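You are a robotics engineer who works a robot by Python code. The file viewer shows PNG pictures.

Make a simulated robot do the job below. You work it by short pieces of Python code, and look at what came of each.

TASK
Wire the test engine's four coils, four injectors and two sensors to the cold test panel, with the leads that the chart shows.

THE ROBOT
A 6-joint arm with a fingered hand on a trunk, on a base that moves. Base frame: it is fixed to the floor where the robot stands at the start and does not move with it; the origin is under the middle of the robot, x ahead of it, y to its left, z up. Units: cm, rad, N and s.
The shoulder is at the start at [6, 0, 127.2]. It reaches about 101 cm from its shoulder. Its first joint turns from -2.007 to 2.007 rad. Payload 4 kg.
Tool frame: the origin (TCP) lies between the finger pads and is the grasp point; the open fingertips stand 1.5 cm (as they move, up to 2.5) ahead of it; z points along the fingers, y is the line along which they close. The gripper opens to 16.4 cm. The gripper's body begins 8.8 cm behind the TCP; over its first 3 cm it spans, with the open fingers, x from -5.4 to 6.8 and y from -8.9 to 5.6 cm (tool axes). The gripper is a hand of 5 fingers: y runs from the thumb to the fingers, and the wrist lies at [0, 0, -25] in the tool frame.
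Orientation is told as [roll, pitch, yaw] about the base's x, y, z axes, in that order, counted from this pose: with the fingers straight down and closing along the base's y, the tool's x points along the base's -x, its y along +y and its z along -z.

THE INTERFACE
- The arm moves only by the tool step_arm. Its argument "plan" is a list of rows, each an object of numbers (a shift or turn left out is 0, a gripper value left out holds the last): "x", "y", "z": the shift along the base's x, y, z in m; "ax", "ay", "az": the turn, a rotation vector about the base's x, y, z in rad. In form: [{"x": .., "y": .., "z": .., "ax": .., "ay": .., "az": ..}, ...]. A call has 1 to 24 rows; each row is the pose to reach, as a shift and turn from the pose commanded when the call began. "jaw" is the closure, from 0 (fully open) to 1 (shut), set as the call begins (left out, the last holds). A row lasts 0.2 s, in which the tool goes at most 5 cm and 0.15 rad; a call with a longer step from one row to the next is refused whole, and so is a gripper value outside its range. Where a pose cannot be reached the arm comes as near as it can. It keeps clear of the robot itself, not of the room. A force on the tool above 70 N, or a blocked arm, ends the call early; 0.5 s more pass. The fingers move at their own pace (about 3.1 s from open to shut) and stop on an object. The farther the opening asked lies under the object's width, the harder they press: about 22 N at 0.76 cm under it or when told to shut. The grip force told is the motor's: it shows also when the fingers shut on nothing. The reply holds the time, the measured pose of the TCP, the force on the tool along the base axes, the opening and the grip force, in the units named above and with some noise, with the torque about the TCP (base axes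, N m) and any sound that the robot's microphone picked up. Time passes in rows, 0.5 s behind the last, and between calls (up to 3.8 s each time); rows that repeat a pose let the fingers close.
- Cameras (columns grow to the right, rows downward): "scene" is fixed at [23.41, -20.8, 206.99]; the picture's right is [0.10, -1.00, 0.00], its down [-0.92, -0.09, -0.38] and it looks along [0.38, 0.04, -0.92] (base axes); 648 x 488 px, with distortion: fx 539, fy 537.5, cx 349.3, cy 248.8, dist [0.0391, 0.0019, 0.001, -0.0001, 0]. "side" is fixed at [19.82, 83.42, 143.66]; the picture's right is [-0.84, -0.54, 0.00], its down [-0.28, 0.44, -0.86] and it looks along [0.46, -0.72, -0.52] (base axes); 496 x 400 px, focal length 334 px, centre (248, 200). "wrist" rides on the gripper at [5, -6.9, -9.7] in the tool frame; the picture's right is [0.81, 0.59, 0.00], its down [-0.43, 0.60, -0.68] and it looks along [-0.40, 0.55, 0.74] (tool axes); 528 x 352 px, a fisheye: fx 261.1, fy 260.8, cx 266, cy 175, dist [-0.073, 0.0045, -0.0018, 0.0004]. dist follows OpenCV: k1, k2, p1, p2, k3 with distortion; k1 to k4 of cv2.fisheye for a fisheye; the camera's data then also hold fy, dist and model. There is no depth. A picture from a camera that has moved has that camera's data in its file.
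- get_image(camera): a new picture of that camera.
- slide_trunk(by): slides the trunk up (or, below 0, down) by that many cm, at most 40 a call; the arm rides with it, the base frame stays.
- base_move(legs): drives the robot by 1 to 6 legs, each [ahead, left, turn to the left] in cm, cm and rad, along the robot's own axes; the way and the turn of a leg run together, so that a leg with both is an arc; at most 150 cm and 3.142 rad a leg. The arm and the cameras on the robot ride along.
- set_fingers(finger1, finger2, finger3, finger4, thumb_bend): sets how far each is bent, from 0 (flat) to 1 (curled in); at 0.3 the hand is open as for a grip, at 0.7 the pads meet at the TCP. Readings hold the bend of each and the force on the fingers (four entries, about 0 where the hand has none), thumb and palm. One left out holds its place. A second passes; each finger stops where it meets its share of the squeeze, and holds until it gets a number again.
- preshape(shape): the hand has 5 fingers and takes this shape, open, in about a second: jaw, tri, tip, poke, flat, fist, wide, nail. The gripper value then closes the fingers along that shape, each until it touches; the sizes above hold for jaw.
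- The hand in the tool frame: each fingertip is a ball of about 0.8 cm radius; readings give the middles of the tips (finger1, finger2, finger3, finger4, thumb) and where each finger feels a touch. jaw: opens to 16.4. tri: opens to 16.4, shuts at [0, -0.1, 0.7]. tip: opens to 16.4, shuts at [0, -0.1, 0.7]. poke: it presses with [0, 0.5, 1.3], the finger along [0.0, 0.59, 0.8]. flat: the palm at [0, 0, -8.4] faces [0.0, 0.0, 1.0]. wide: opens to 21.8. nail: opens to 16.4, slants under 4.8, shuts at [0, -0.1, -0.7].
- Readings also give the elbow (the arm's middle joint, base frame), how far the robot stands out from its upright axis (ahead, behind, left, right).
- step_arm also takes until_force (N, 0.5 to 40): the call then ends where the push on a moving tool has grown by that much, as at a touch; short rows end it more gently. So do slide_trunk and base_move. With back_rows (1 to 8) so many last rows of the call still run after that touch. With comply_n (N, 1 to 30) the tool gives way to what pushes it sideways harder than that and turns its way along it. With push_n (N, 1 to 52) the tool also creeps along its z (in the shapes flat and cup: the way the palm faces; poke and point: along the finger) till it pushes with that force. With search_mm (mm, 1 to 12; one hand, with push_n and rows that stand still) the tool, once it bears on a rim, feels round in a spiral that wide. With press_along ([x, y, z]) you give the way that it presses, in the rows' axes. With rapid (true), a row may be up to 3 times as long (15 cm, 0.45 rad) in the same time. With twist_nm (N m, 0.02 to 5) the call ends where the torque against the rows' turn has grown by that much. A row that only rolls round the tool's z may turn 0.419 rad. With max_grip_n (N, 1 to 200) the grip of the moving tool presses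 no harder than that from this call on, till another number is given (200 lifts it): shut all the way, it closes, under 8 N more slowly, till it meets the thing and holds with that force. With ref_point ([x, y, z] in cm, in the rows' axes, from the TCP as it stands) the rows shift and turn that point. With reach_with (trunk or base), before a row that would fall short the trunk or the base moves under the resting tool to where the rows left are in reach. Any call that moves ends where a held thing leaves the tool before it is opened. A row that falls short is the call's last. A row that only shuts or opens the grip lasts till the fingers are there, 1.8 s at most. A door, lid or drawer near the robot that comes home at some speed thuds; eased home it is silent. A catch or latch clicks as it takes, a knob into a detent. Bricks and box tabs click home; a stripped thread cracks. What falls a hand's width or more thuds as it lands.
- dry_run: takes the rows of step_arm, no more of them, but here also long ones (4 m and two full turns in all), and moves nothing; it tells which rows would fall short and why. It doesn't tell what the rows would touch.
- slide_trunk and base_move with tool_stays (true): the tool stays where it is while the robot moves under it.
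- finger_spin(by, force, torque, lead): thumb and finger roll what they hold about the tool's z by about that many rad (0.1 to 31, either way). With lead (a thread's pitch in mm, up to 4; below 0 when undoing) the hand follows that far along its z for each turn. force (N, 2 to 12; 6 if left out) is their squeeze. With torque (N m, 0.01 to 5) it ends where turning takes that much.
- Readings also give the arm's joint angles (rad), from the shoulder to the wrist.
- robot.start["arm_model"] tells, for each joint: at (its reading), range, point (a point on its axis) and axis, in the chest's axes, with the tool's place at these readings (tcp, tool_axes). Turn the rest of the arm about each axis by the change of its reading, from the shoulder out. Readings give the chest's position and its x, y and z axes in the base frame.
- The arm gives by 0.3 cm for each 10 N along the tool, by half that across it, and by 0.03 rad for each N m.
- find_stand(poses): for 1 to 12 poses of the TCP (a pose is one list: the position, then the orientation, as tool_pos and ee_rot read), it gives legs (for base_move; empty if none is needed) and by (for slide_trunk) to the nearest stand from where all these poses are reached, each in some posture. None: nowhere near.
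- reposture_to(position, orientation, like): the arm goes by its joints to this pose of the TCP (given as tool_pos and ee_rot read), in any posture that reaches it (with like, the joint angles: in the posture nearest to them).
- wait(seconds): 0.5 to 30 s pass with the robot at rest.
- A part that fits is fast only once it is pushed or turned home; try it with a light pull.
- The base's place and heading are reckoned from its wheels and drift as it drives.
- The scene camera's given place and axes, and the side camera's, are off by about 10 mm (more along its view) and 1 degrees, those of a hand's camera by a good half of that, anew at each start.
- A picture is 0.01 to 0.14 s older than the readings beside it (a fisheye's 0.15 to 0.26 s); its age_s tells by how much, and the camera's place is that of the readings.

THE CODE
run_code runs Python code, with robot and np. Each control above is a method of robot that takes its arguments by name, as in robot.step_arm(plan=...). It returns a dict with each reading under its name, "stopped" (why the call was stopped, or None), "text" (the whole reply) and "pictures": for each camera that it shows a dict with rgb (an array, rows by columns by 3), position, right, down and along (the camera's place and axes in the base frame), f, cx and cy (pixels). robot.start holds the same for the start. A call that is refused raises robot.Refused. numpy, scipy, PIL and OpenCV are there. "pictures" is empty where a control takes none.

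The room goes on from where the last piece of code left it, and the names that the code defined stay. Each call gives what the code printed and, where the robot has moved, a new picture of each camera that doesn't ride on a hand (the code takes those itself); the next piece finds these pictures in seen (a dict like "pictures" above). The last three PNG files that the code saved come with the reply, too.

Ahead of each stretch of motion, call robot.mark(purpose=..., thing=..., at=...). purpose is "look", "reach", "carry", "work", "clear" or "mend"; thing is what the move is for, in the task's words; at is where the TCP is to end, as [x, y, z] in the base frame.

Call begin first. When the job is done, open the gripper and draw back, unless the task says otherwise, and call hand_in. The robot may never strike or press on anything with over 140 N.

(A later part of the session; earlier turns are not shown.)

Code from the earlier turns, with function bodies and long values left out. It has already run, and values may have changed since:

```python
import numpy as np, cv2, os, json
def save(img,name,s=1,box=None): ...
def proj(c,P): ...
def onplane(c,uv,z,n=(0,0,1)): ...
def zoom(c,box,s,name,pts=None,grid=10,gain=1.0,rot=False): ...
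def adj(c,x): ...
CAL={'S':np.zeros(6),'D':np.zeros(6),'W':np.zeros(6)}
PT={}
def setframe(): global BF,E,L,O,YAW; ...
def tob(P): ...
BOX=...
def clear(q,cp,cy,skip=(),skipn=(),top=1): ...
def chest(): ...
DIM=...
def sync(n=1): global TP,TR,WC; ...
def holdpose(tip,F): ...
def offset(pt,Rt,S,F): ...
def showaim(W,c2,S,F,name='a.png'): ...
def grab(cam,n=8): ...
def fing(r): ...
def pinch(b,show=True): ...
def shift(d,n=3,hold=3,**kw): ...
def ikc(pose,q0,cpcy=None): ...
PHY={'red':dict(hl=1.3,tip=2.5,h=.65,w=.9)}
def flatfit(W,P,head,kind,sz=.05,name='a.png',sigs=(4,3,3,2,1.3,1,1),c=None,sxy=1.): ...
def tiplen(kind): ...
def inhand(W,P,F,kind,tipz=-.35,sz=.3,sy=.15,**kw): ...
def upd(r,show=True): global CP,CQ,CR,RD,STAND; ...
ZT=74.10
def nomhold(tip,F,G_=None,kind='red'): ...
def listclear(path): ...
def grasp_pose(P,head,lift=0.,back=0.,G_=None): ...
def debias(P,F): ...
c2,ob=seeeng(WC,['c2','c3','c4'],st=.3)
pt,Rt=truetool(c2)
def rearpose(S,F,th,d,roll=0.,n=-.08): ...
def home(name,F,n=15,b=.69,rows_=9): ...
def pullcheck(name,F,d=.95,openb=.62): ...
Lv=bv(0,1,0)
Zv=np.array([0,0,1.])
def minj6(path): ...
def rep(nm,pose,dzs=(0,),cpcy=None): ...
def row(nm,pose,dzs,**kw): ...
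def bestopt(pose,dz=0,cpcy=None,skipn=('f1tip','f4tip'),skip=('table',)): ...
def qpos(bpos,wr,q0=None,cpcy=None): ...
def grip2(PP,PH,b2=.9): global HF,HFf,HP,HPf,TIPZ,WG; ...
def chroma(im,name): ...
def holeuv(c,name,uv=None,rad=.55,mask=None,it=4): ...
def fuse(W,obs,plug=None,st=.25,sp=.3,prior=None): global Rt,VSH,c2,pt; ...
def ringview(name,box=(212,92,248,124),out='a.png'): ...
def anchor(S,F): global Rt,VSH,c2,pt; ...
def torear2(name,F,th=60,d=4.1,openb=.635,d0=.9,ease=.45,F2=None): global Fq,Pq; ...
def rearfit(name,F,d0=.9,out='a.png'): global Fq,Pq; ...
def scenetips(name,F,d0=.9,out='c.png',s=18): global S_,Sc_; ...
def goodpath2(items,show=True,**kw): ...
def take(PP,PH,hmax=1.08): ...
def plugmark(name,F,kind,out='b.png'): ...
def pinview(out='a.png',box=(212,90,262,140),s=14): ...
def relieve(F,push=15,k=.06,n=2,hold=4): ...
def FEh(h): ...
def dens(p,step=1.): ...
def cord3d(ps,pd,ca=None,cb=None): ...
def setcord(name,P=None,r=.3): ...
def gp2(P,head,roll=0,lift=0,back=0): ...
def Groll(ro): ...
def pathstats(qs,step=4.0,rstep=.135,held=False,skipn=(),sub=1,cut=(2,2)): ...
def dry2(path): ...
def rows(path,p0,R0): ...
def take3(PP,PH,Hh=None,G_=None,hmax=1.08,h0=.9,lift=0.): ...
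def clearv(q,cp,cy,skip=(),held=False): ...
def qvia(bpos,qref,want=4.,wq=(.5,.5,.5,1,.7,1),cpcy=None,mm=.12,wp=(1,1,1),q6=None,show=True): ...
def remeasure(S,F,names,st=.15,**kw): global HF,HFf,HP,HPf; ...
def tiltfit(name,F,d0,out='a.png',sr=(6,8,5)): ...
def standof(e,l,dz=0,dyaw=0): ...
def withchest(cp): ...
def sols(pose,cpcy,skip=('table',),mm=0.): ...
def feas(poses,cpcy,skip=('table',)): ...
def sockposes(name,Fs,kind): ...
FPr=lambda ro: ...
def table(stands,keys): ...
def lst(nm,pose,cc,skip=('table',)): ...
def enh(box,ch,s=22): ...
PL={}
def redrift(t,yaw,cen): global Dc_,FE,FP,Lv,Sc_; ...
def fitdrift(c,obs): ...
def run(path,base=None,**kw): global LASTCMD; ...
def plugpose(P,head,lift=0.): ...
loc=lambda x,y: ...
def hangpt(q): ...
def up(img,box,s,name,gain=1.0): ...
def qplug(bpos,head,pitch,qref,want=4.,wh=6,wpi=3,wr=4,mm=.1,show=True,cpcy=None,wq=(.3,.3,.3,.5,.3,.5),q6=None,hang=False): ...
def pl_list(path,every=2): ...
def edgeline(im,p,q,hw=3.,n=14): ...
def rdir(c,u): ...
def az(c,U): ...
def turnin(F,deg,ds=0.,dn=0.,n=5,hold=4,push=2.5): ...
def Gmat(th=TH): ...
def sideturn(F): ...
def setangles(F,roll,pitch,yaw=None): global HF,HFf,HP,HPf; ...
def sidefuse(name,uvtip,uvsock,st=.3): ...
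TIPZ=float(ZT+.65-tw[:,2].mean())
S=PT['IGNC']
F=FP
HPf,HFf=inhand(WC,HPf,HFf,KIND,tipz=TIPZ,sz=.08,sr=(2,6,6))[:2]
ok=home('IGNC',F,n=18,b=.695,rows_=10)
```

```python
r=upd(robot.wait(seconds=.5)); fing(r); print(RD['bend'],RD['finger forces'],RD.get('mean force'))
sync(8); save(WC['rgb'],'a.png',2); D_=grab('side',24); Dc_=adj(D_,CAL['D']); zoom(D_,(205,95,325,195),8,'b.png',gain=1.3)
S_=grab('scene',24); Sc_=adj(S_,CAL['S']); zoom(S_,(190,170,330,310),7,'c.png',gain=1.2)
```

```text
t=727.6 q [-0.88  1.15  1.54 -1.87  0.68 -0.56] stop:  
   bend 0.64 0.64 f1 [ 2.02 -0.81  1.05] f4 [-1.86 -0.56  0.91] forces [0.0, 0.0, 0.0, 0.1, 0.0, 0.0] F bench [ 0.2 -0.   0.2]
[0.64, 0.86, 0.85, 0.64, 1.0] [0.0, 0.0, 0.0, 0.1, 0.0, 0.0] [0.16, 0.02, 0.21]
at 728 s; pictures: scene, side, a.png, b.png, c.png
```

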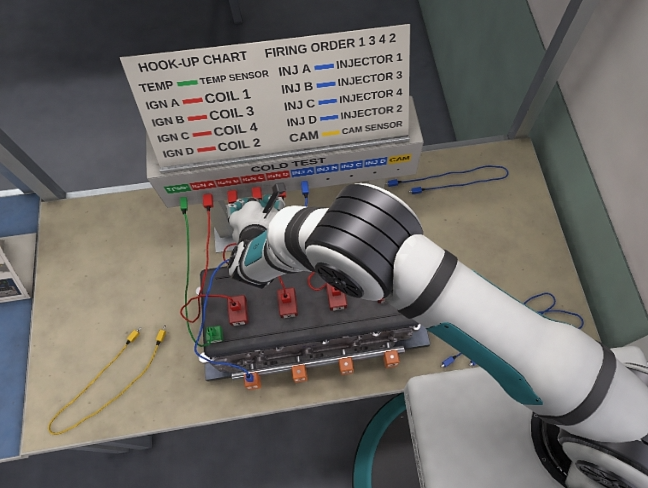

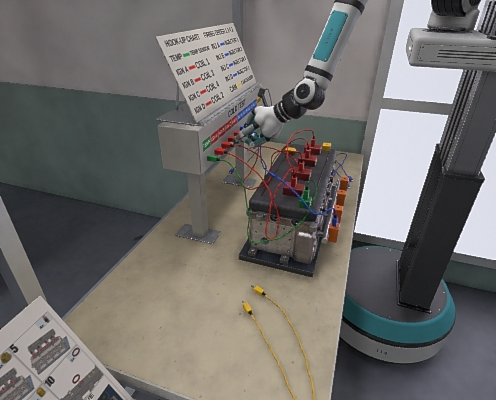

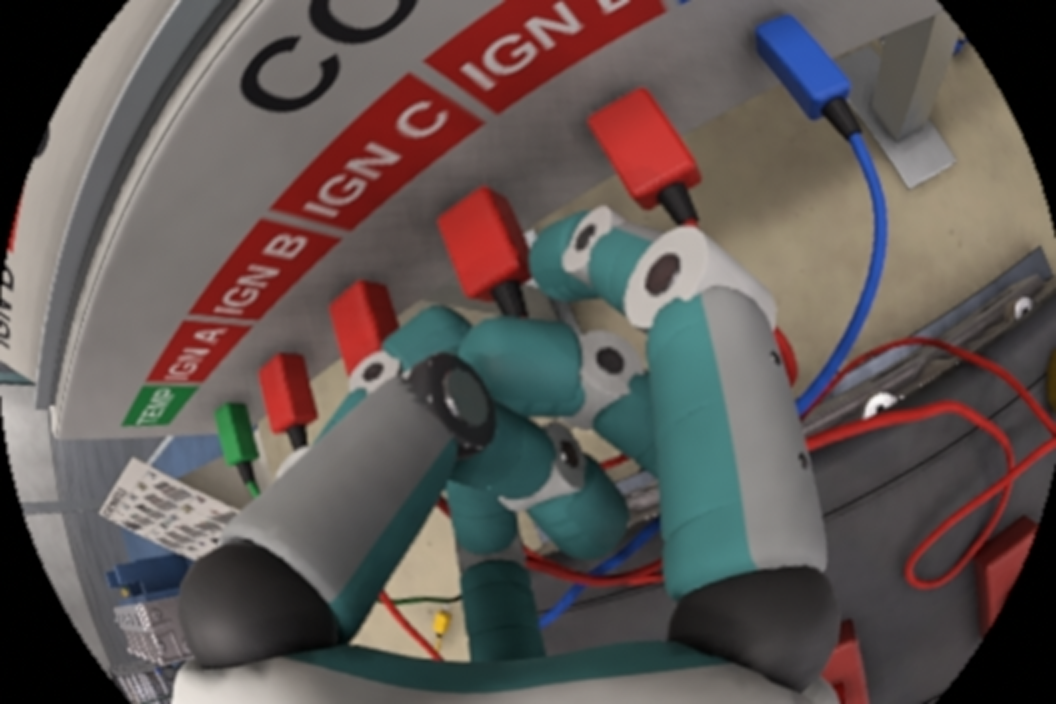

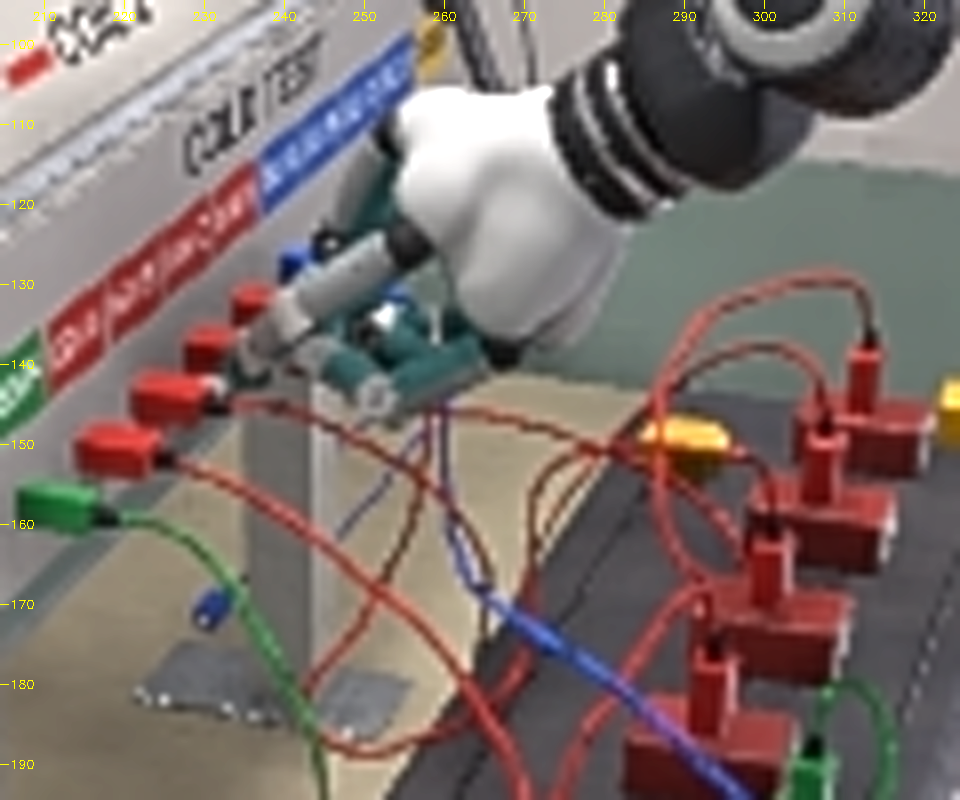

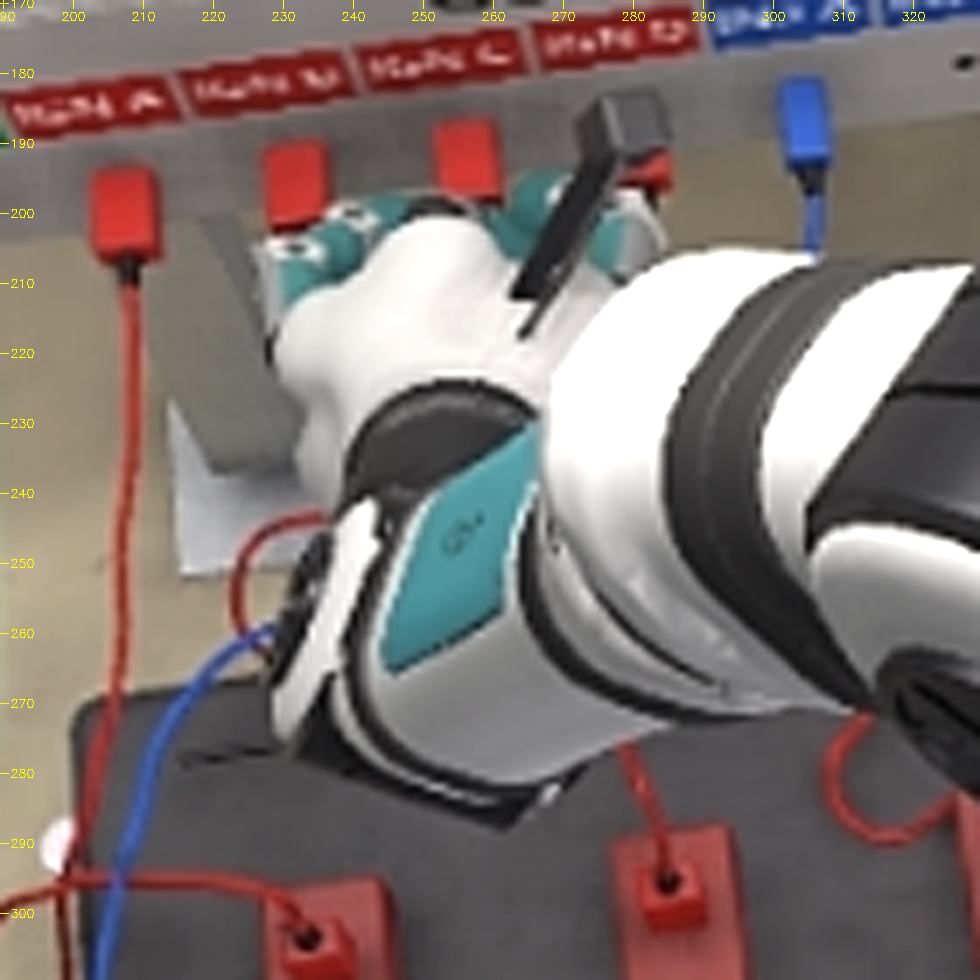

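```python
def clen(px):
    P=np.array([onplane(Sc_,u,ZT+.2) for u in px]); return np.linalg.norm(np.diff(P,axis=0),axis=1).sum(),tob(P).round(1)[:,:2].tolist()
print(clen([(459,314.5),(500,313),(520,312),(540,312),(556,310.5),(570,312),(580,316),(583,322),(580,328),(565,330),(535,331),(520,330),(500,328.5),(487,328)]))
print(clen([(456,356.5),(477,343),(497,324),(517,312),(526,301),(537,295),(547,293),(554,298),(553,306),(540,315),(523,330),(505,341),(484,354)]))
print(clen([(401,181.5),(430,178),(455,172),(480,167),(500,166),(507,171),(504,177),(480,180),(460,185),(425,188.5)]))
print({k:(v[0],tob(v[1]).round(1),round(v[2]-YAW)) for k,v in PL.items() if k[0]=='b'}); print(DIM['blue'],PHY['blue'])
KIND='blue'
for k in ('b2a','b2b','b3a','b3b'): lst(k,grasp_pose(PL[k][1],PL[k][2]),chest())
```

```text
(np.float64(56.97281286976367), [[-26.4, -36.4], [-27.6, -46.7], [-28.1, -51.7], [-28.9, -56.7], [-29.1, -60.8], [-30.0, -64.1], [-31.4, -66.2], [-33.0, -66.4], [-34.3, -65.2], [-34.3, -61.4], [-33.4, -54.0], [-32.6, -50.4], [-31.5, -45.6], [-30.9, -42.5]])
(np.float64(56.452570152021224), [[-36.7, -33.2], [-34.2, -39.1], [-30.3, -45.2], [-28.0, -51.0], [-25.5, -54.0], [-24.4, -57.3], [-24.3, -59.9], [-25.8, -61.3], [-27.8, -60.4], [-29.6, -56.5], [-32.7, -51.2], [-34.7, -46.0], [-37.1, -40.1]])
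(np.float64(56.06589325006541), [[13.8, -29.4], [13.6, -37.6], [14.4, -45.0], [14.9, -52.4], [14.3, -58.0], [12.4, -59.5], [10.7, -58.2], [10.8, -51.3], [10.1, -45.4], [10.5, -35.5]])
{'b1a': ('blue', array([ 13.5, -26.8,  74.8]), 92), 'b1b': ('blue', array([ 10.1, -32.9,  74.8]), 92), 'b2a': ('blue', array([-26.2, -34.1,  74.7]), 87), 'b2b': ('blue', array([-30.7, -39.8,  74.7]), 83), 'b3a': ('blue', array([-37.6, -30.8,  74.8]), 116), 'b3b': ('blue', array([-38.5, -37.7,  74.8]), 120)}
{'b': [2.74, 1.37, 1.35], 't': [0.89, 0.55, 0.55], 'rb': 0.18, 'rt': 0.1} {'hl': 1.3, 'tip': 2.25, 'h': 0.65, 'w': 0.65}
b2a        0.82 [ 0.46  1.7   1.49  1.22  0.59 -0.08] cl 6.3 sum 1.1
b2b        0.85 [ 0.68  1.7   1.53  1.12  0.57 -0.14] cl 10.3 sum 1.0 | -0.00 [ 0.68  1.7   1.53 -2.02 -0.57  3.  ] cl 10.3 sum 1.0
b3a        0.92 [ 0.37  1.7   1.62  0.95  0.49 -0.25] cl 2.7 sum 0.7 | 0.11 [ 0.37  1.7   1.62 -2.2  -0.49  2.89] cl 2.7 sum 0.7
b3b        0.89 [ 0.55  1.7   1.55  0.58  0.52 -0.1 ] cl 9.2 sum 0.5 | -0.04 [ 0.55  1.7   1.55 -2.57 -0.52  3.04] cl 9.2 sum 0.5
at 728 s; pictures: none, as the robot has not moved
```

```python
KIND='blue'; XG=-.3
for nm in ('i4','i3','i2'):
    for h in (-100,-80,-60,-40,-20,0,20):
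        Fh=FEh(h); g=nomhold(PT[nm]+Fh[:,0]*.3,Fh,kind='blue'); ss=sols(g,chest(),('table',nm),-.02); g2=rearpose(PT[nm],Fh,60,4.05); s2=sols(g2,chest(),('table',nm),-.02)
        print(nm,h,' | '.join('%.2f %s %s'%(m,q.round(2),clear(q,*chest(),skip=(nm,))) for m,q,cl in ss[:2] if abs(q[5])<2.2),' rear',' | '.join('%.2f %s %s'%(m,q.round(2),clear(q,*chest(),skip=(nm,))) for m,q,cl in s2[:2] if abs(q[5])<2.2))
```

```text
i4 -100 0.12 [-0.97  1.53  1.43  2.74 -1.12 -0.09] (-4.8, 'engine', 'cam')  rear 0.25 [-0.87  1.24  1.89  2.61 -0.53 -0.01] (-0.9, 'engine', 'f1pip')
i4 -80 0.34 [-1.11  1.51  1.55  2.53 -1.03 -0.06] (0.0, 'elugs', 'cam')  rear 0.59 [-0.96  1.24  1.96  2.27 -0.48  0.09] (0.2, 'engine', 'f1pip')
i4 -60 0.48 [-1.24  1.49  1.7   2.25 -0.93  0.04] (2.3, 'elugs', 'f1dip')  rear 0.52 [-1.04  1.24  2.05  1.83 -0.47  0.28] (1.6, 'engine', 'f2pip')
i4 -40 0.53 [-1.36  1.5   1.84  1.91 -0.88  0.23] (2.9, 'elugs', 'f1tip')  rear 0.43 [-1.09  1.25  2.14  1.34 -0.53  0.5 ] (1.9, 'engine', 'f2pip')
i4 -20 0.49 [-1.45  1.53  1.98  1.52 -0.93  0.46] (3.2, 'rail', 'f1tip')  rear 0.34 [-1.1   1.28  2.23  0.92 -0.67  0.61] (2.4, 'engine', 'f2pip')
i4 0 0.30 [-1.47  1.61  2.09  1.14 -1.11  0.63] (3.4, 'rail', 'f4tip')  rear 0.27 [-1.03  1.32  2.3   0.59 -0.87  0.54] (3.1, 'engine', 'f3pip')
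i4 20   rear 0.22 [-0.86  1.36  2.34  0.28 -1.05  0.3 ] (2.4, 'engine', 'f3pip')
i3 -100 -0.01 [-1.08  1.65  1.06  2.87 -1.38 -0.14] (-4.8, 'engine', 'cam')  rear 0.01 [-1.02  1.29  1.63  2.85 -0.73 -0.12] (-0.9, 'engine', 'f1pip')
i3 -80 0.16 [-1.2   1.6   1.21  2.67 -1.26 -0.19] (0.0, 'elugs', 'cam')  rear 0.24 [-1.1   1.28  1.71  2.62 -0.66 -0.16] (0.2, 'engine', 'f1pip')
i3 -60 0.30 [-1.32  1.54  1.39  2.44 -1.11 -0.17] (2.3, 'elugs', 'f1dip')  rear 0.55 [-1.17  1.26  1.8   2.31 -0.58 -0.13] (1.6, 'engine', 'f2pip')
i3 -40 0.42 [-1.42  1.5   1.58  2.14 -0.99 -0.06] (2.9, 'elugs', 'f1tip')  rear 0.66 [-1.22  1.24  1.91  1.89 -0.52  0.02] (1.9, 'engine', 'f2pip')
i3 -20 0.46 [-1.49  1.49  1.76  1.75 -0.94  0.13] (3.2, 'rail', 'f1tip')  rear 0.55 [-1.24  1.24  2.02  1.38 -0.53  0.23] (2.4, 'engine', 'f2pip')
i3 0 0.41 [-1.52  1.51  1.92  1.31 -1.01  0.35] (3.4, 'rail', 'f4tip')  rear 0.45 [-1.22  1.25  2.12  0.91 -0.64  0.36] (3.1, 'engine', 'f3pip')
i3 20 0.18 [-1.43  1.57  2.04  0.87 -1.23  0.43] (3.2, 'rail', 'f4tip')  rear 0.37 [-1.13  1.27  2.2   0.52 -0.78  0.32] (2.4, 'engine', 'f3pip')
i2 -100   rear 
i2 -80   rear 0.07 [-1.19  1.38  1.36  2.79 -0.89 -0.28] (0.2, 'engine', 'f1pip')
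i2 -60 0.04 [-1.37  1.7   0.92  2.54 -1.37 -0.35] (0.1, 'blue1~0', 'cam')  rear 0.29 [-1.25  1.34  1.47  2.57 -0.77 -0.35] (1.1, 'blue1~2', 'cam')
i2 -40 0.25 [-1.45  1.6   1.21  2.29 -1.16 -0.31] (1.5, 'blue1~0', 'f1pp')  rear 0.58 [-1.3   1.3   1.61  2.29 -0.65 -0.36] (1.9, 'engine', 'f2pip')
i2 -20 0.40 [-1.51  1.53  1.46  1.95 -1.01 -0.18] (3.2, 'rail', 'f1tip')  rear 0.63 [-1.32  1.27  1.74  1.88 -0.55 -0.25] (2.4, 'engine', 'f2pip')
i2 0 0.42 [-1.53  1.49  1.68  1.5  -0.96  0.04] (3.4, 'rail', 'f4tip')  rear 0.64 [-1.32  1.25  1.87  1.34 -0.52 -0.05] (3.1, 'engine', 'f3pip')
i2 20 0.35 [-1.48  1.5   1.85  1.01 -1.06  0.21] (3.2, 'rail', 'f4tip')  rear 0.59 [-1.26  1.24  1.98  0.81 -0.57  0.11] (2.4, 'engine', 'f3pip')
at 728 s; pictures: none, as the robot has not moved
```

```python
BOX['arcs']=([-24,-18,94],[-8,6,107.5])
PP,PH=PL['b3a'][1],PL['b3a'][2]; gG=grasp_pose(PP,PH,4,2); qG=ikc(gG,[.37,1.6,1.75,.95,.49,-.25]); print(qG,clear(qG,*chest(),top=3))
q1=ikc((TP-E*1.5+Zv*5,TR),CQ); print(q1,clear(q1,*chest(),top=3))
q2=qvia((-14,-8,118),q1*.68+qG*.32,want=6,q6=.3)
q3=qvia((-26,-30,108),q1*.3+qG*.7,want=6,q6=.3)
q4=qvia((-35,-36,92),q1*.07+qG*.93,want=6,q6=.3)
path=goodpath2([q1,q2,q3,q4,qG])
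if path: listclear(path)
```

```text
[ 0.41  1.59  1.72  0.89  0.49 -0.22] [(4.2, 'table', 'f4tip'), (4.6, 'elugs', 'cam'), (4.8, 'ebase', 'f1tip')]
[-0.9   1.02  1.65 -1.82  0.68 -0.6 ] [(1.4, 'arcs', 'f2pip'), (3.8, 'panel', 'f4tip'), (3.9, 'PIGNC', 'f1tip')]
   via [-14.  -8. 118.] [-0.79  0.64  1.93 -0.93  0.76 -0.48] (8.8, 'arcs', 'f1tip') plug dir [ 0.49 -0.87 -0.06] from i1 43
   via [-26. -30. 108.] [-0.07  0.79  2.02  0.08  0.8  -0.33] (8.1, 'arcs', 'f2pip') plug dir [-0.95 -0.25 -0.17] from i1 50
   via [-35. -36.  92.] [ 0.46  1.25  1.97  0.67  0.6  -0.25] (8.3, 'elugs', 'f1tip') plug dir [-0.59  0.81  0.04] from i1 51
rows 37 margin 0.55 dq 0.11 q end [ 0.41  1.59  1.72  0.89  0.49 -0.22] min clear [(-1.2, 'arcs', 'f2pip', 0), (2.2, 'arcs', 'f2pip', 1)] end (4.2, 'table', 'f4tip', 36)
   way [[-5, 8, 107], [-8, 1, 117], [-12, -6, 119], [-17, -14, 115], [-21, -21, 112], [-24, -27, 110], [-26, -31, 107], [-29, -36, 102], [-35, -36, 92], [-36, -34, 79]] min|j6| 0.494 dry True
0 [ -5.   8. 107.] [-0.89  1.1   1.59 -1.86  0.68 -0.57] [(-1.2, 'arcs', 'f2pip'), (1.0, 'PIGNC', 'f1tip')]
2 [ -7.   5. 114.] [-0.89  0.9   1.75 -1.7   0.7  -0.58] [(4.3, 'panel', 'f4tip'), (5.1, 'arcs', 'f2pip')]
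4 [ -8.   1. 117.] [-0.87  0.79  1.82 -1.48  0.72 -0.55] [(5.6, 'panel', 'f4tip'), (6.5, 'ch1', 'f4tip')]
6 [-10.  -3. 119.] [-0.84  0.71  1.88 -1.27  0.74 -0.52] [(7.5, 'panel', 'f4tip'), (8.1, 'ch1', 'f4tip')]
8 [-12.  -6. 119.] [-0.81  0.66  1.91 -1.06  0.75 -0.49] [(9.4, 'arcs', 'f1tip'), (9.6, 'panel', 'f4tip')]
10 [-15. -10. 117.] [-0.77  0.65  1.94 -0.85  0.77 -0.46] [(7.8, 'arcs', 'f1tip'), (10.1, 'red3~4', 'f1tip')]
12 [-17. -14. 115.] [-0.69  0.66  1.96 -0.68  0.78 -0.44] [(6.0, 'arcs', 'f1tip'), (9.8, 'red3~3', 'f2pip')]
14 [-19. -18. 114.] [-0.59  0.67  1.98 -0.52  0.78 -0.42] [(4.5, 'arcs', 'f1tip'), (9.5, 'Pc4', 'f1tip')]
16 [-21. -21. 112.] [-0.48  0.69  1.99 -0.38  0.79 -0.4 ] [(4.5, 'arcs', 'f1tip'), (9.0, 'Pc4', 'f1tip')]
18 [-23. -25. 111.] [-0.36  0.71  2.   -0.25  0.8  -0.38] [(4.6, 'arcs', 'f2pip'), (9.5, 'Pc4', 'f1tip')]
20 [-24. -27. 110.] [-0.24  0.74  2.01 -0.12  0.8  -0.36] [(5.4, 'arcs', 'f2pip'), (9.7, 'Pc4', 'f2pip')]
22 [-26. -29. 108.] [-0.12  0.77  2.02  0.02  0.8  -0.34] [(7.2, 'arcs', 'f2pip'), (10.5, 'Pc4', 'f2pip')]
24 [-26. -31. 107.] [-0.    0.81  2.02  0.15  0.8  -0.32] [(9.4, 'arcs', 'f2pip'), (11.7, 'cam', 'f1tip')]
26 [-27. -33. 105.] [ 0.13  0.88  2.01  0.27  0.77 -0.31] [(11.2, 'cam', 'f1tip'), (11.5, 'arcs', 'f1pip')]
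28 [-29. -36. 102.] [ 0.26  0.96  2.    0.38  0.73 -0.29] [(11.1, 'cam', 'f1tip'), (11.7, 'engine', 'f1tip')]
30 [-31. -37.  98.] [ 0.38  1.07  1.99  0.51  0.67 -0.27] [(11.0, 'elugs', 'f1tip'), (11.1, 'engine', 'f1tip')]
32 [-35. -36.  92.] [ 0.46  1.24  1.97  0.66  0.6  -0.25] [(8.6, 'elugs', 'f1tip'), (10.0, 'engine', 'f1tip')]
34 [-36. -35.  85.] [ 0.44  1.44  1.84  0.8   0.54 -0.23] [(7.3, 'elugs', 'f1dip'), (8.4, 'engine', 'cam')]
36 [-36. -34.  79.] [ 0.41  1.59  1.72  0.89  0.49 -0.22] [(4.2, 'table', 'f4tip'), (4.6, 'elugs', 'cam')]
at 728 s; pictures: scene, side
```

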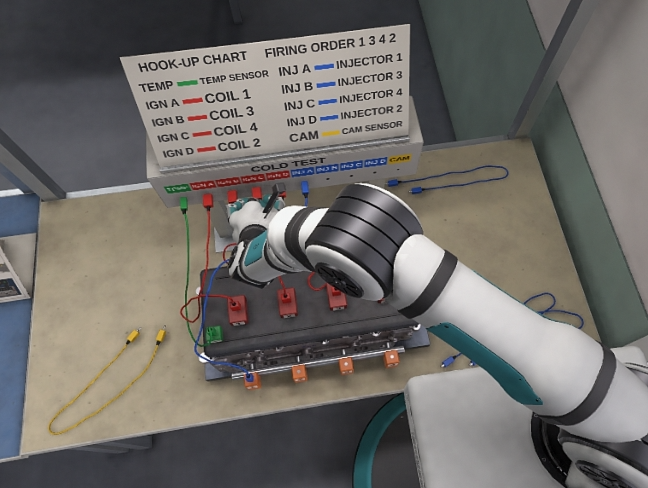

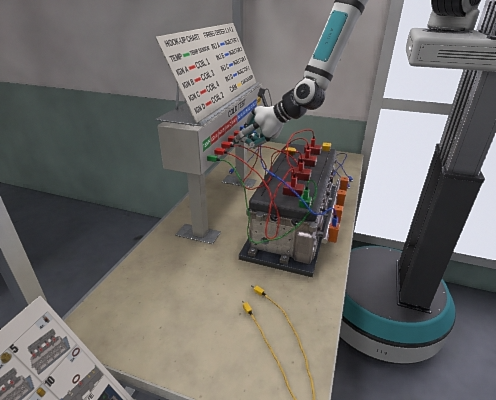

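```python
robot.mark(purpose='reach',thing='plug of the blue lead for injector 4',at=grasp_pose(PP,PH)[0].round(1).tolist())
r=run(path); pinch(.63); sync(8)
PP,PH=flatfit(WC,PP,PH,'blue'); save(WC['rgb'],'b.png',2)
S_=grab('scene',12); Sc_=adj(S_,CAL['S']); D_=grab('side',12); Dc_=adj(D_,CAL['D']); zoom(S_,(170,170,440,400),4,'c.png',gain=1.2,grid=20)
```

```text
t=732.5 q [-0.37  0.72  2.   -0.25  0.81 -0.37] stop:  
t=737.2 q [ 0.39  1.58  1.73  0.91  0.49 -0.24] stop:  
   err [0.02 0.17 0.11] [ 0.09  0.01 -0.06] bench [-36.11 -33.58  79.6 ]
t=738.1 q [ 0.39  1.58  1.73  0.91  0.5  -0.24] stop:  
   bend 0.63 0.63 f1 [ 2.09 -0.7   0.9 ] f4 [-2.11 -0.67  0.96] forces [0.0, 0.0, 0.0, 0.0, 0.1, 0.1] F bench [-0.1  0.2 -0.1]
flat: bench [-37.68 -30.77  74.77] head 127.5 (bench 113.9) moved [-0.1   0.04  0.02 -2.25] sd [0.02 0.01 0.04 0.29] cost 17
at 738 s; pictures: scene, side, a.png, b.png, c.png
```

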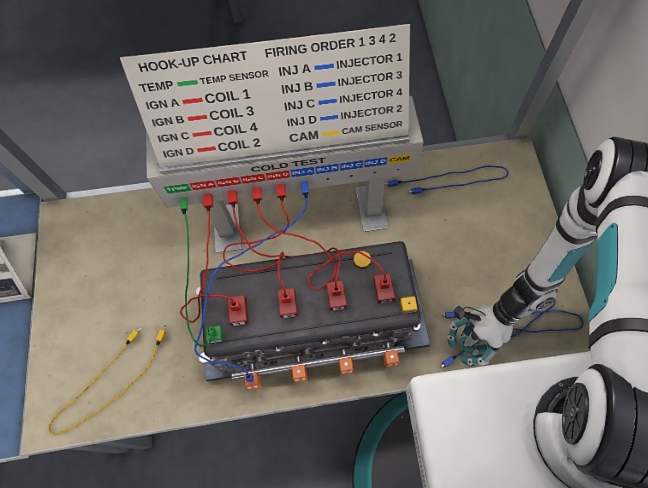

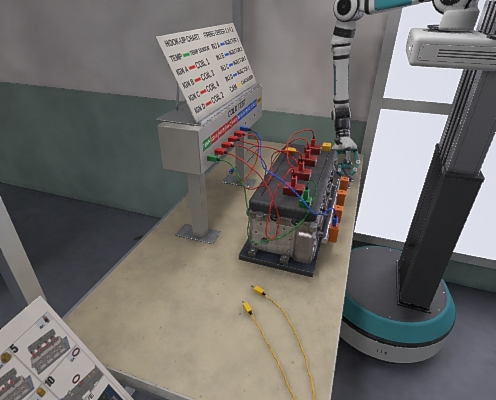

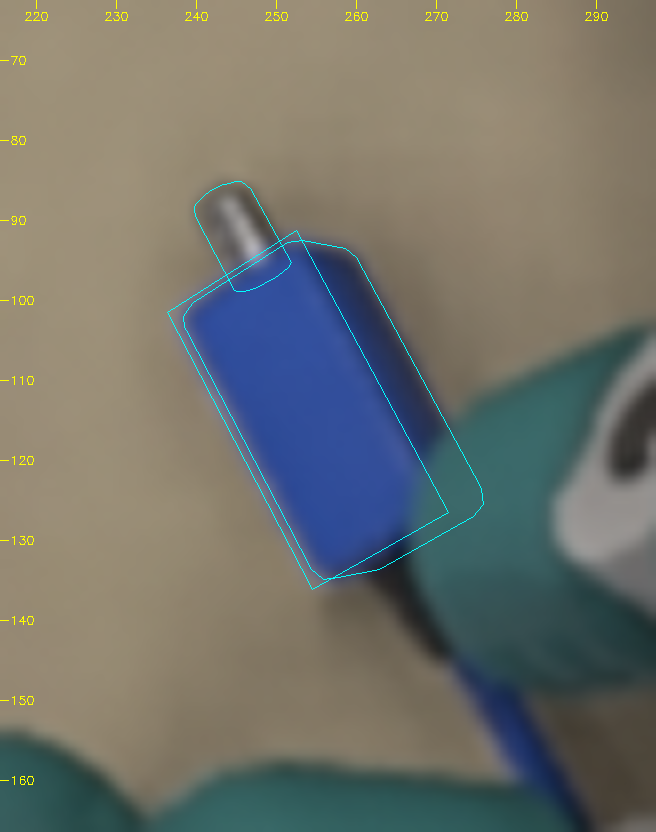

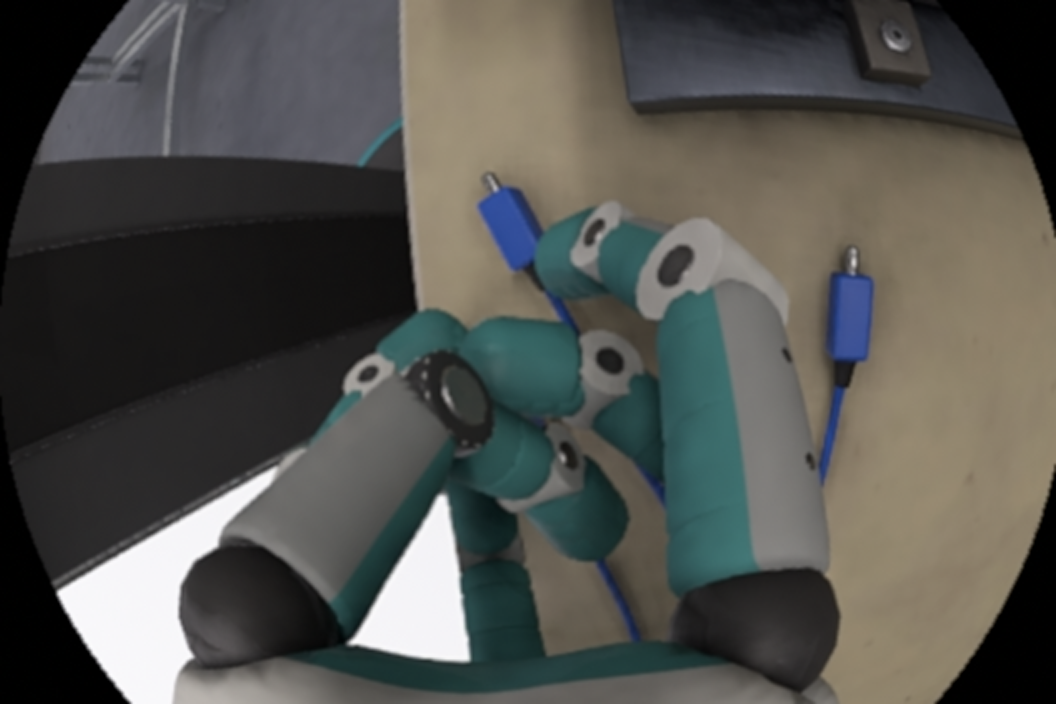

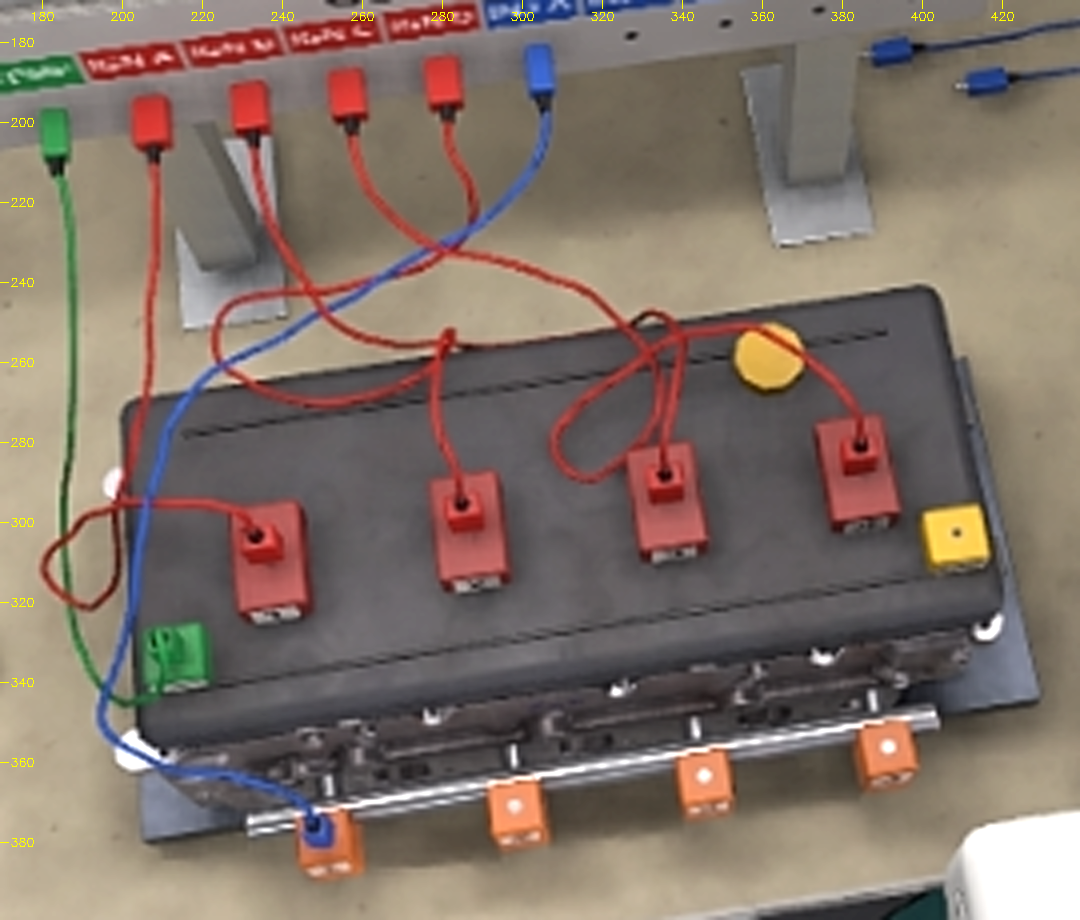

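```python
SREF=grab('scene',32); SREFc=adj(SREF,CAL['S']); DREF=grab('side',48); DREFc=adj(DREF,CAL['D'])
for nm in ('i2','i3','i4'): print(nm,holeuv(SREFc,nm).round(2),proj(SREFc,PT[nm])[0].round(2),proj(DREFc,PT[nm])[0].round(2))
KIND='blue'; XG=-.3
PP,PH=take3(PP,PH)
```

```text
i2 [298.2  371.01] [298.02 371.06] [337.77 206.9 ]
i3 [345.55 363.47] [345.21 363.55] [341.22 191.29]
i4 [391.66 356.19] [391.82 356.23] [344.2  177.82]
t=739.7 q [ 0.36  1.71  1.63  1.02  0.49 -0.28] stop:  
   err [-0.01  0.15 -0.1 ] [0.11 0.36 0.18] bench [-37.15 -31.75  75.38]
   bend 0.63 0.63 f1 [ 2.09 -0.7   0.9 ] f4 [-2.11 -0.67  0.96] forces [0.0, 0.0, 0.1, 0.1, 0.0, 0.1] F bench [-0.2  0.3  0.8]
flat: bench [-37.77 -30.74  74.79] head 127.3 (bench 113.6) moved [-0.09  0.    0.04 -0.23] sd [0.02 0.01 0.04 0.47] cost 20
   tips in plug frame [[-0.07, 2.24, -0.26], [-0.09, -1.96, -0.2]] over bench [0.94 0.89]
t=740.7 q [ 0.36  1.71  1.63  1.02  0.49 -0.29] stop:  ['touch: [[0.69, -0.33, 0.4], -, -, [-0.74, -0.32, 0.51], -]']
   bend 0.69 0.69 f1 [ 1.3  -0.28  0.75] f4 [-1.23 -0.27  0.68] forces [5.4, 0.1, 0.0, 5.5, 0.1, 0.1] F bench [ 0.  -0.2  0.2]
t=741.8 q [ 0.36  1.71  1.63  1.02  0.49 -0.29] stop:  ['touch: [[0.71, -0.28, 0.45], -, -, [-0.65, -0.2, 0.39], -]']
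   bend 0.69 0.69 f1 [ 1.21 -0.31  0.73] f4 [-1.31 -0.21  0.67] forces [7.6, 0.1, 0.0, 7.7, 0.1, 0.0] F bench [-0.3  0.4  1. ]
   tips over bench [0.86 0.86] TIPZ -0.21
in hand: shift [ 0.03 -0.    0.08] roll,pitch,yaw [-0.6 -0.4  0.2] sd [0.02, 0.03, 0.06, 1.24, 1.1, 0.9] cost 24 co [-0.18, 0.0] tips [[-0.29, 1.21, -0.2], [-0.42, -1.31, -0.22]]
at 742 s; pictures: scene, side, a.png
```

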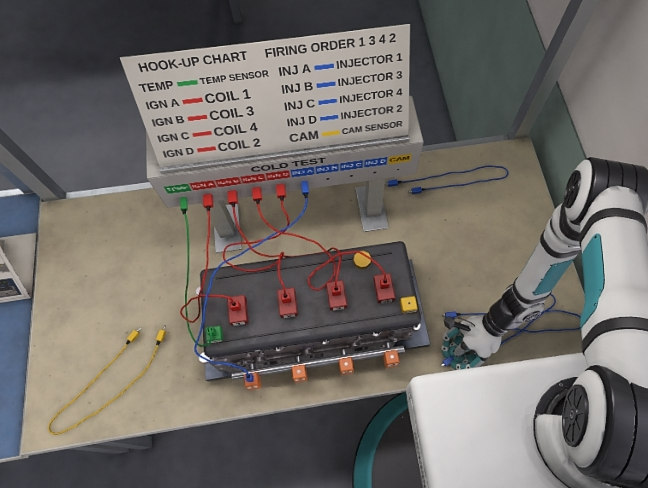

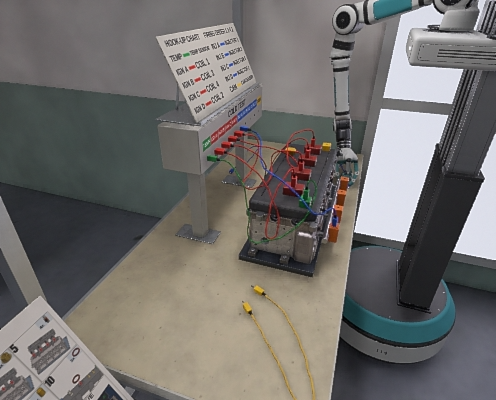

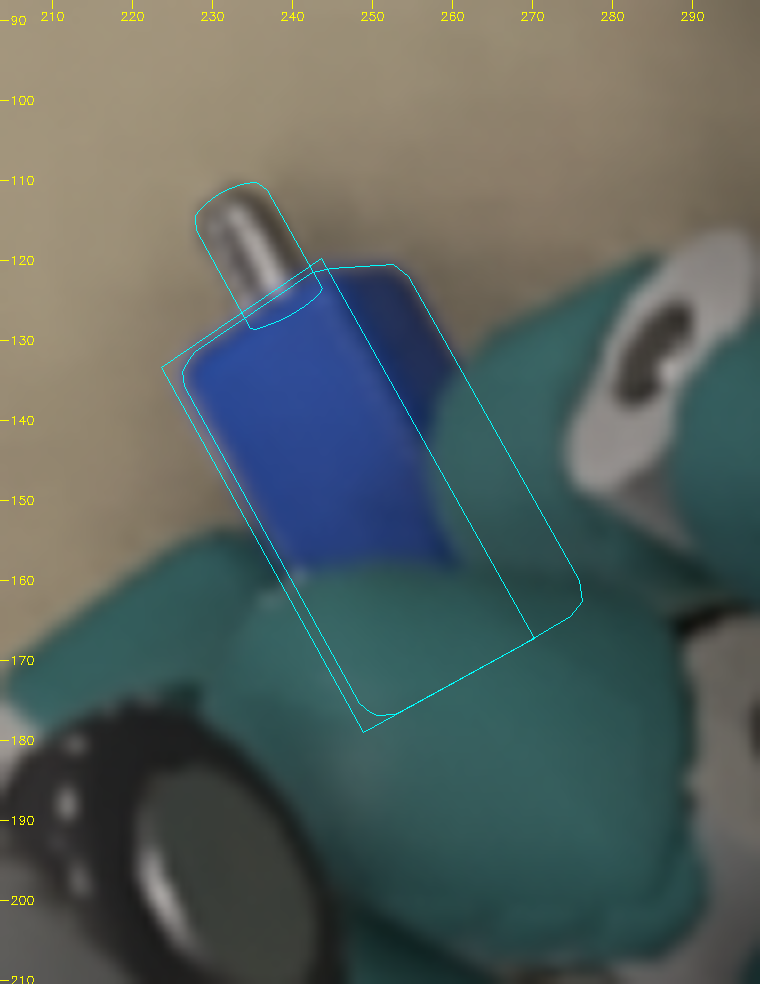

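```python
S=PT['i4']; F=FEh(-35); gE=holdpose(S-1.6*F[:,0],F); lst('i4',gE,chest())
qE=ikc(gE,[-1.38,1.46,1.9,1.8,-.88,.28]); qE0=ikc(holdpose(S-3.6*F[:,0]-Lv*1.-E*.7,F),qE)
q1=ikc((TP+Zv*3.5-E*.5,TR),CQ)
q2=qplug((-40,-29,88),120,-15,q1*.8+qE*.2,wq=(.3,.3,.3,1.5,1,1),wh=2,wr=1,wpi=1,want=5)
q3=qplug((-40,-22,94),132,-55,q1*.4+qE*.6,wq=(.3,.3,.3,1.5,1,1),wh=2,wr=1,wpi=1,want=5)
path=goodpath2([q1,q2,q3,qE0,qE])
if path: pl_list(path)
```

```text
i4         0.12 [-1.38  1.46  1.91 -1.31  0.88 -2.88] cl 2.9 sum -4.2 | 0.54 [-1.38  1.46  1.91  1.83 -0.88  0.26] cl 2.9 sum 2.1
   via [-40.1 -29.1  88. ] [ 0.37  1.4   2.04  1.19  0.52 -0.6 ] (5.0, 'elugs', 'f1pip') head 118 pitch 4 roll 6 hang [-37.1 -34.6  87.3]
   via [-40. -22.  94.] [-0.88  1.1   2.28  1.56 -0.29  0.14] (5.1, 'engine', 'f2pip') head 133 pitch -53 roll -11 hang [-36.4 -24.5  94.7]
rows 21 margin 0.28 dq 0.13 q end [-1.38  1.46  1.91  1.83 -0.88  0.26] min clear [(2.2, 'table', 'f1tip', 0), (2.9, 'i4', 'f4tip', 20)] end (2.9, 'i4', 'f4tip', 20)
   way [[-38, -32, 77], [-40, -30, 85], [-40, -28, 90], [-40, -27, 91], [-41, -25, 91], [-41, -24, 92], [-40, -22, 93], [-40, -21, 95], [-39, -20, 95], [-38, -18, 94], [-37, -16, 90]] min|j6| 0.036 dry True
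0 [-38. -32.  77.] [ 0.36  1.65  1.71  1.05  0.48 -0.32] h 114 p -0 r 0 [(2.2, 'table', 'f1tip'), (2.7, 'elugs', 'cam')]
2 [-40. -30.  85.] [ 0.37  1.48  1.95  1.14  0.51 -0.52] h 117 p 3 r 4 [(4.9, 'elugs', 'f1pip'), (5.7, 'engine', 'cam')]
4 [-40. -28.  90.] [ 0.25  1.3   2.14  1.29  0.46 -0.52] h 117 p -1 r 1 [(4.6, 'elugs', 'f1pip'), (4.6, 'engine', 'f1pip')]
6 [-40. -27.  91.] [-0.02  1.22  2.2   1.36  0.3  -0.35] h 122 p -11 r -7 [(3.7, 'engine', 'f1pip'), (4.7, 'elugs', 'f1pip')]
8 [-41. -25.  91.] [-0.28  1.16  2.24  1.42  0.14 -0.19] h 125 p -22 r -12 [(4.4, 'elugs', 'f2pip'), (4.4, 'engine', 'f1pip')]
10 [-41. -24.  92.] [-0.54  1.13  2.27  1.48 -0.04 -0.03] h 128 p -35 r -14 [(3.8, 'engine', 'f2pip'), (5.1, 'elugs', 'f2pip')]
12 [-40. -22.  93.] [-0.79  1.1   2.28  1.54 -0.21  0.1 ] h 131 p -48 r -12 [(4.6, 'engine', 'f2pip'), (5.7, 'cam', 'f2pip')]
14 [-40. -21.  95.] [-1.    1.12  2.27  1.62 -0.4   0.18] h 135 p -61 r -9 [(5.7, 'engine', 'f2pip'), (6.2, 'cam', 'f2pip')]
16 [-39. -20.  95.] [-1.18  1.19  2.21  1.7  -0.59  0.23] h 139 p -73 r -6 [(5.0, 'engine', 'f1tip'), (5.4, 'elugs', 'f1tip')]
18 [-38. -18.  94.] [-1.35  1.31  2.1   1.79 -0.79  0.28] h 144 p -85 r -2 [(4.2, 'engine', 'f1tip'), (4.6, 'elugs', 'f1tip')]
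20 [-37. -16.  90.] [-1.38  1.46  1.91  1.83 -0.88  0.26] h 145 p -90 r -0 [(2.9, 'i4', 'f4tip'), (3.0, 'elugs', 'f1tip')]
at 742 s; pictures: scene, side
```

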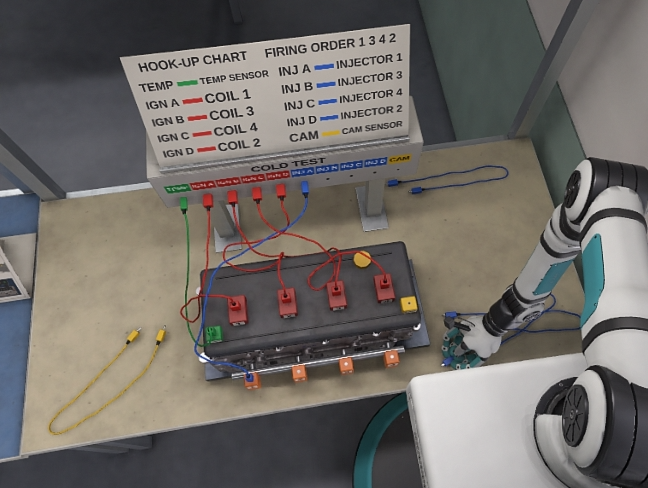

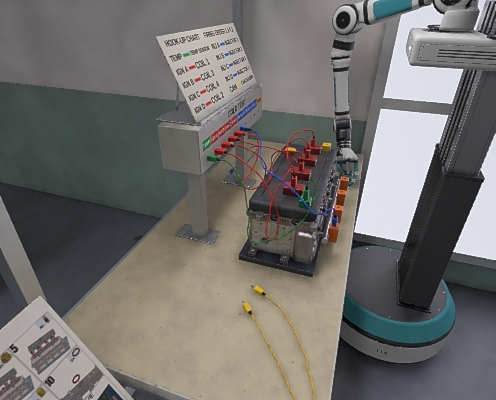

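```python
robot.mark(purpose='carry',thing='blue plug to injector 4',at=holdpose(S+.3*F[:,0],F)[0].round(1).tolist())
r=run(path); fing(r); sync(16)
HPf,HFf=inhand(WC,HPf,HFf,KIND,tipz=TIPZ,sz=.08,sr=(1.5,6,6))[:2]; HP,HF=debias(HPf,HFf)
VSH=np.array([.2,-.3,0.]); fuse(WC,{},st=.1); save(WC['rgb'],'b.png',2); print([proj(c2,PT[n])[0].round(1) for n in ('i4','i3')]); offset(pt,Rt,S,F); showaim(WC,c2,S,F)
D_=grab('side',48); Dc_=adj(D_,CAL['D']); tipw=pt+Rt@(HP+HF[:,0]*tiplen(KIND)); u=proj(Dc_,np.array([tipw,pt+Rt@HP,S])); print(u)
zoom(D_,(330,158,360,186),28,'c.png',pts=u,gain=1.3,grid=2)
```

```text
t=747.3 q [-1.39  1.46  1.92  1.82 -0.88  0.29] stop:  ['touch: [[0.79, -0.21, 0.42], -, -, [-0.7, -0.16, 0.43], -]']
   err [-0.28 -0.28 -0.05] [ 0.21 -0.26  0.04] bench [-37.17 -16.32  90.18]
   bend 0.7 0.69 f1 [ 1.25 -0.08  0.68] f4 [-1.31 -0.21  0.67] forces [7.4, 0.0, 0.0, 7.7, 0.0, 0.0] F bench [ 1.2 -0.3  0.5]
in hand: shift [ 0.14 -0.    0.02] roll,pitch,yaw [-1.9 11.3  1.6] sd [0.02, 0.03, 0.06, 1.08, 1.8, 1.03] cost 52 co [-0.3, 0.0] tips [[-0.57, 1.27, -0.15], [-0.52, -1.29, -0.3]]
   fused view shift [ 0.2 -0.3  0. ] sd [0.1 0.1 0.1] res []
[array([223.6,  84.4]), array([349.5, -69. ])]
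tip from socket (along,side,down) [-1.49 -0.43 -0.33] angles [-1.3 11.5  1.8]
[[346.31 174.3 ]
 [346.44 168.47]
 [344.2  177.82]]
at 752 s; pictures: scene, side, b.png, a.png, c.png
```

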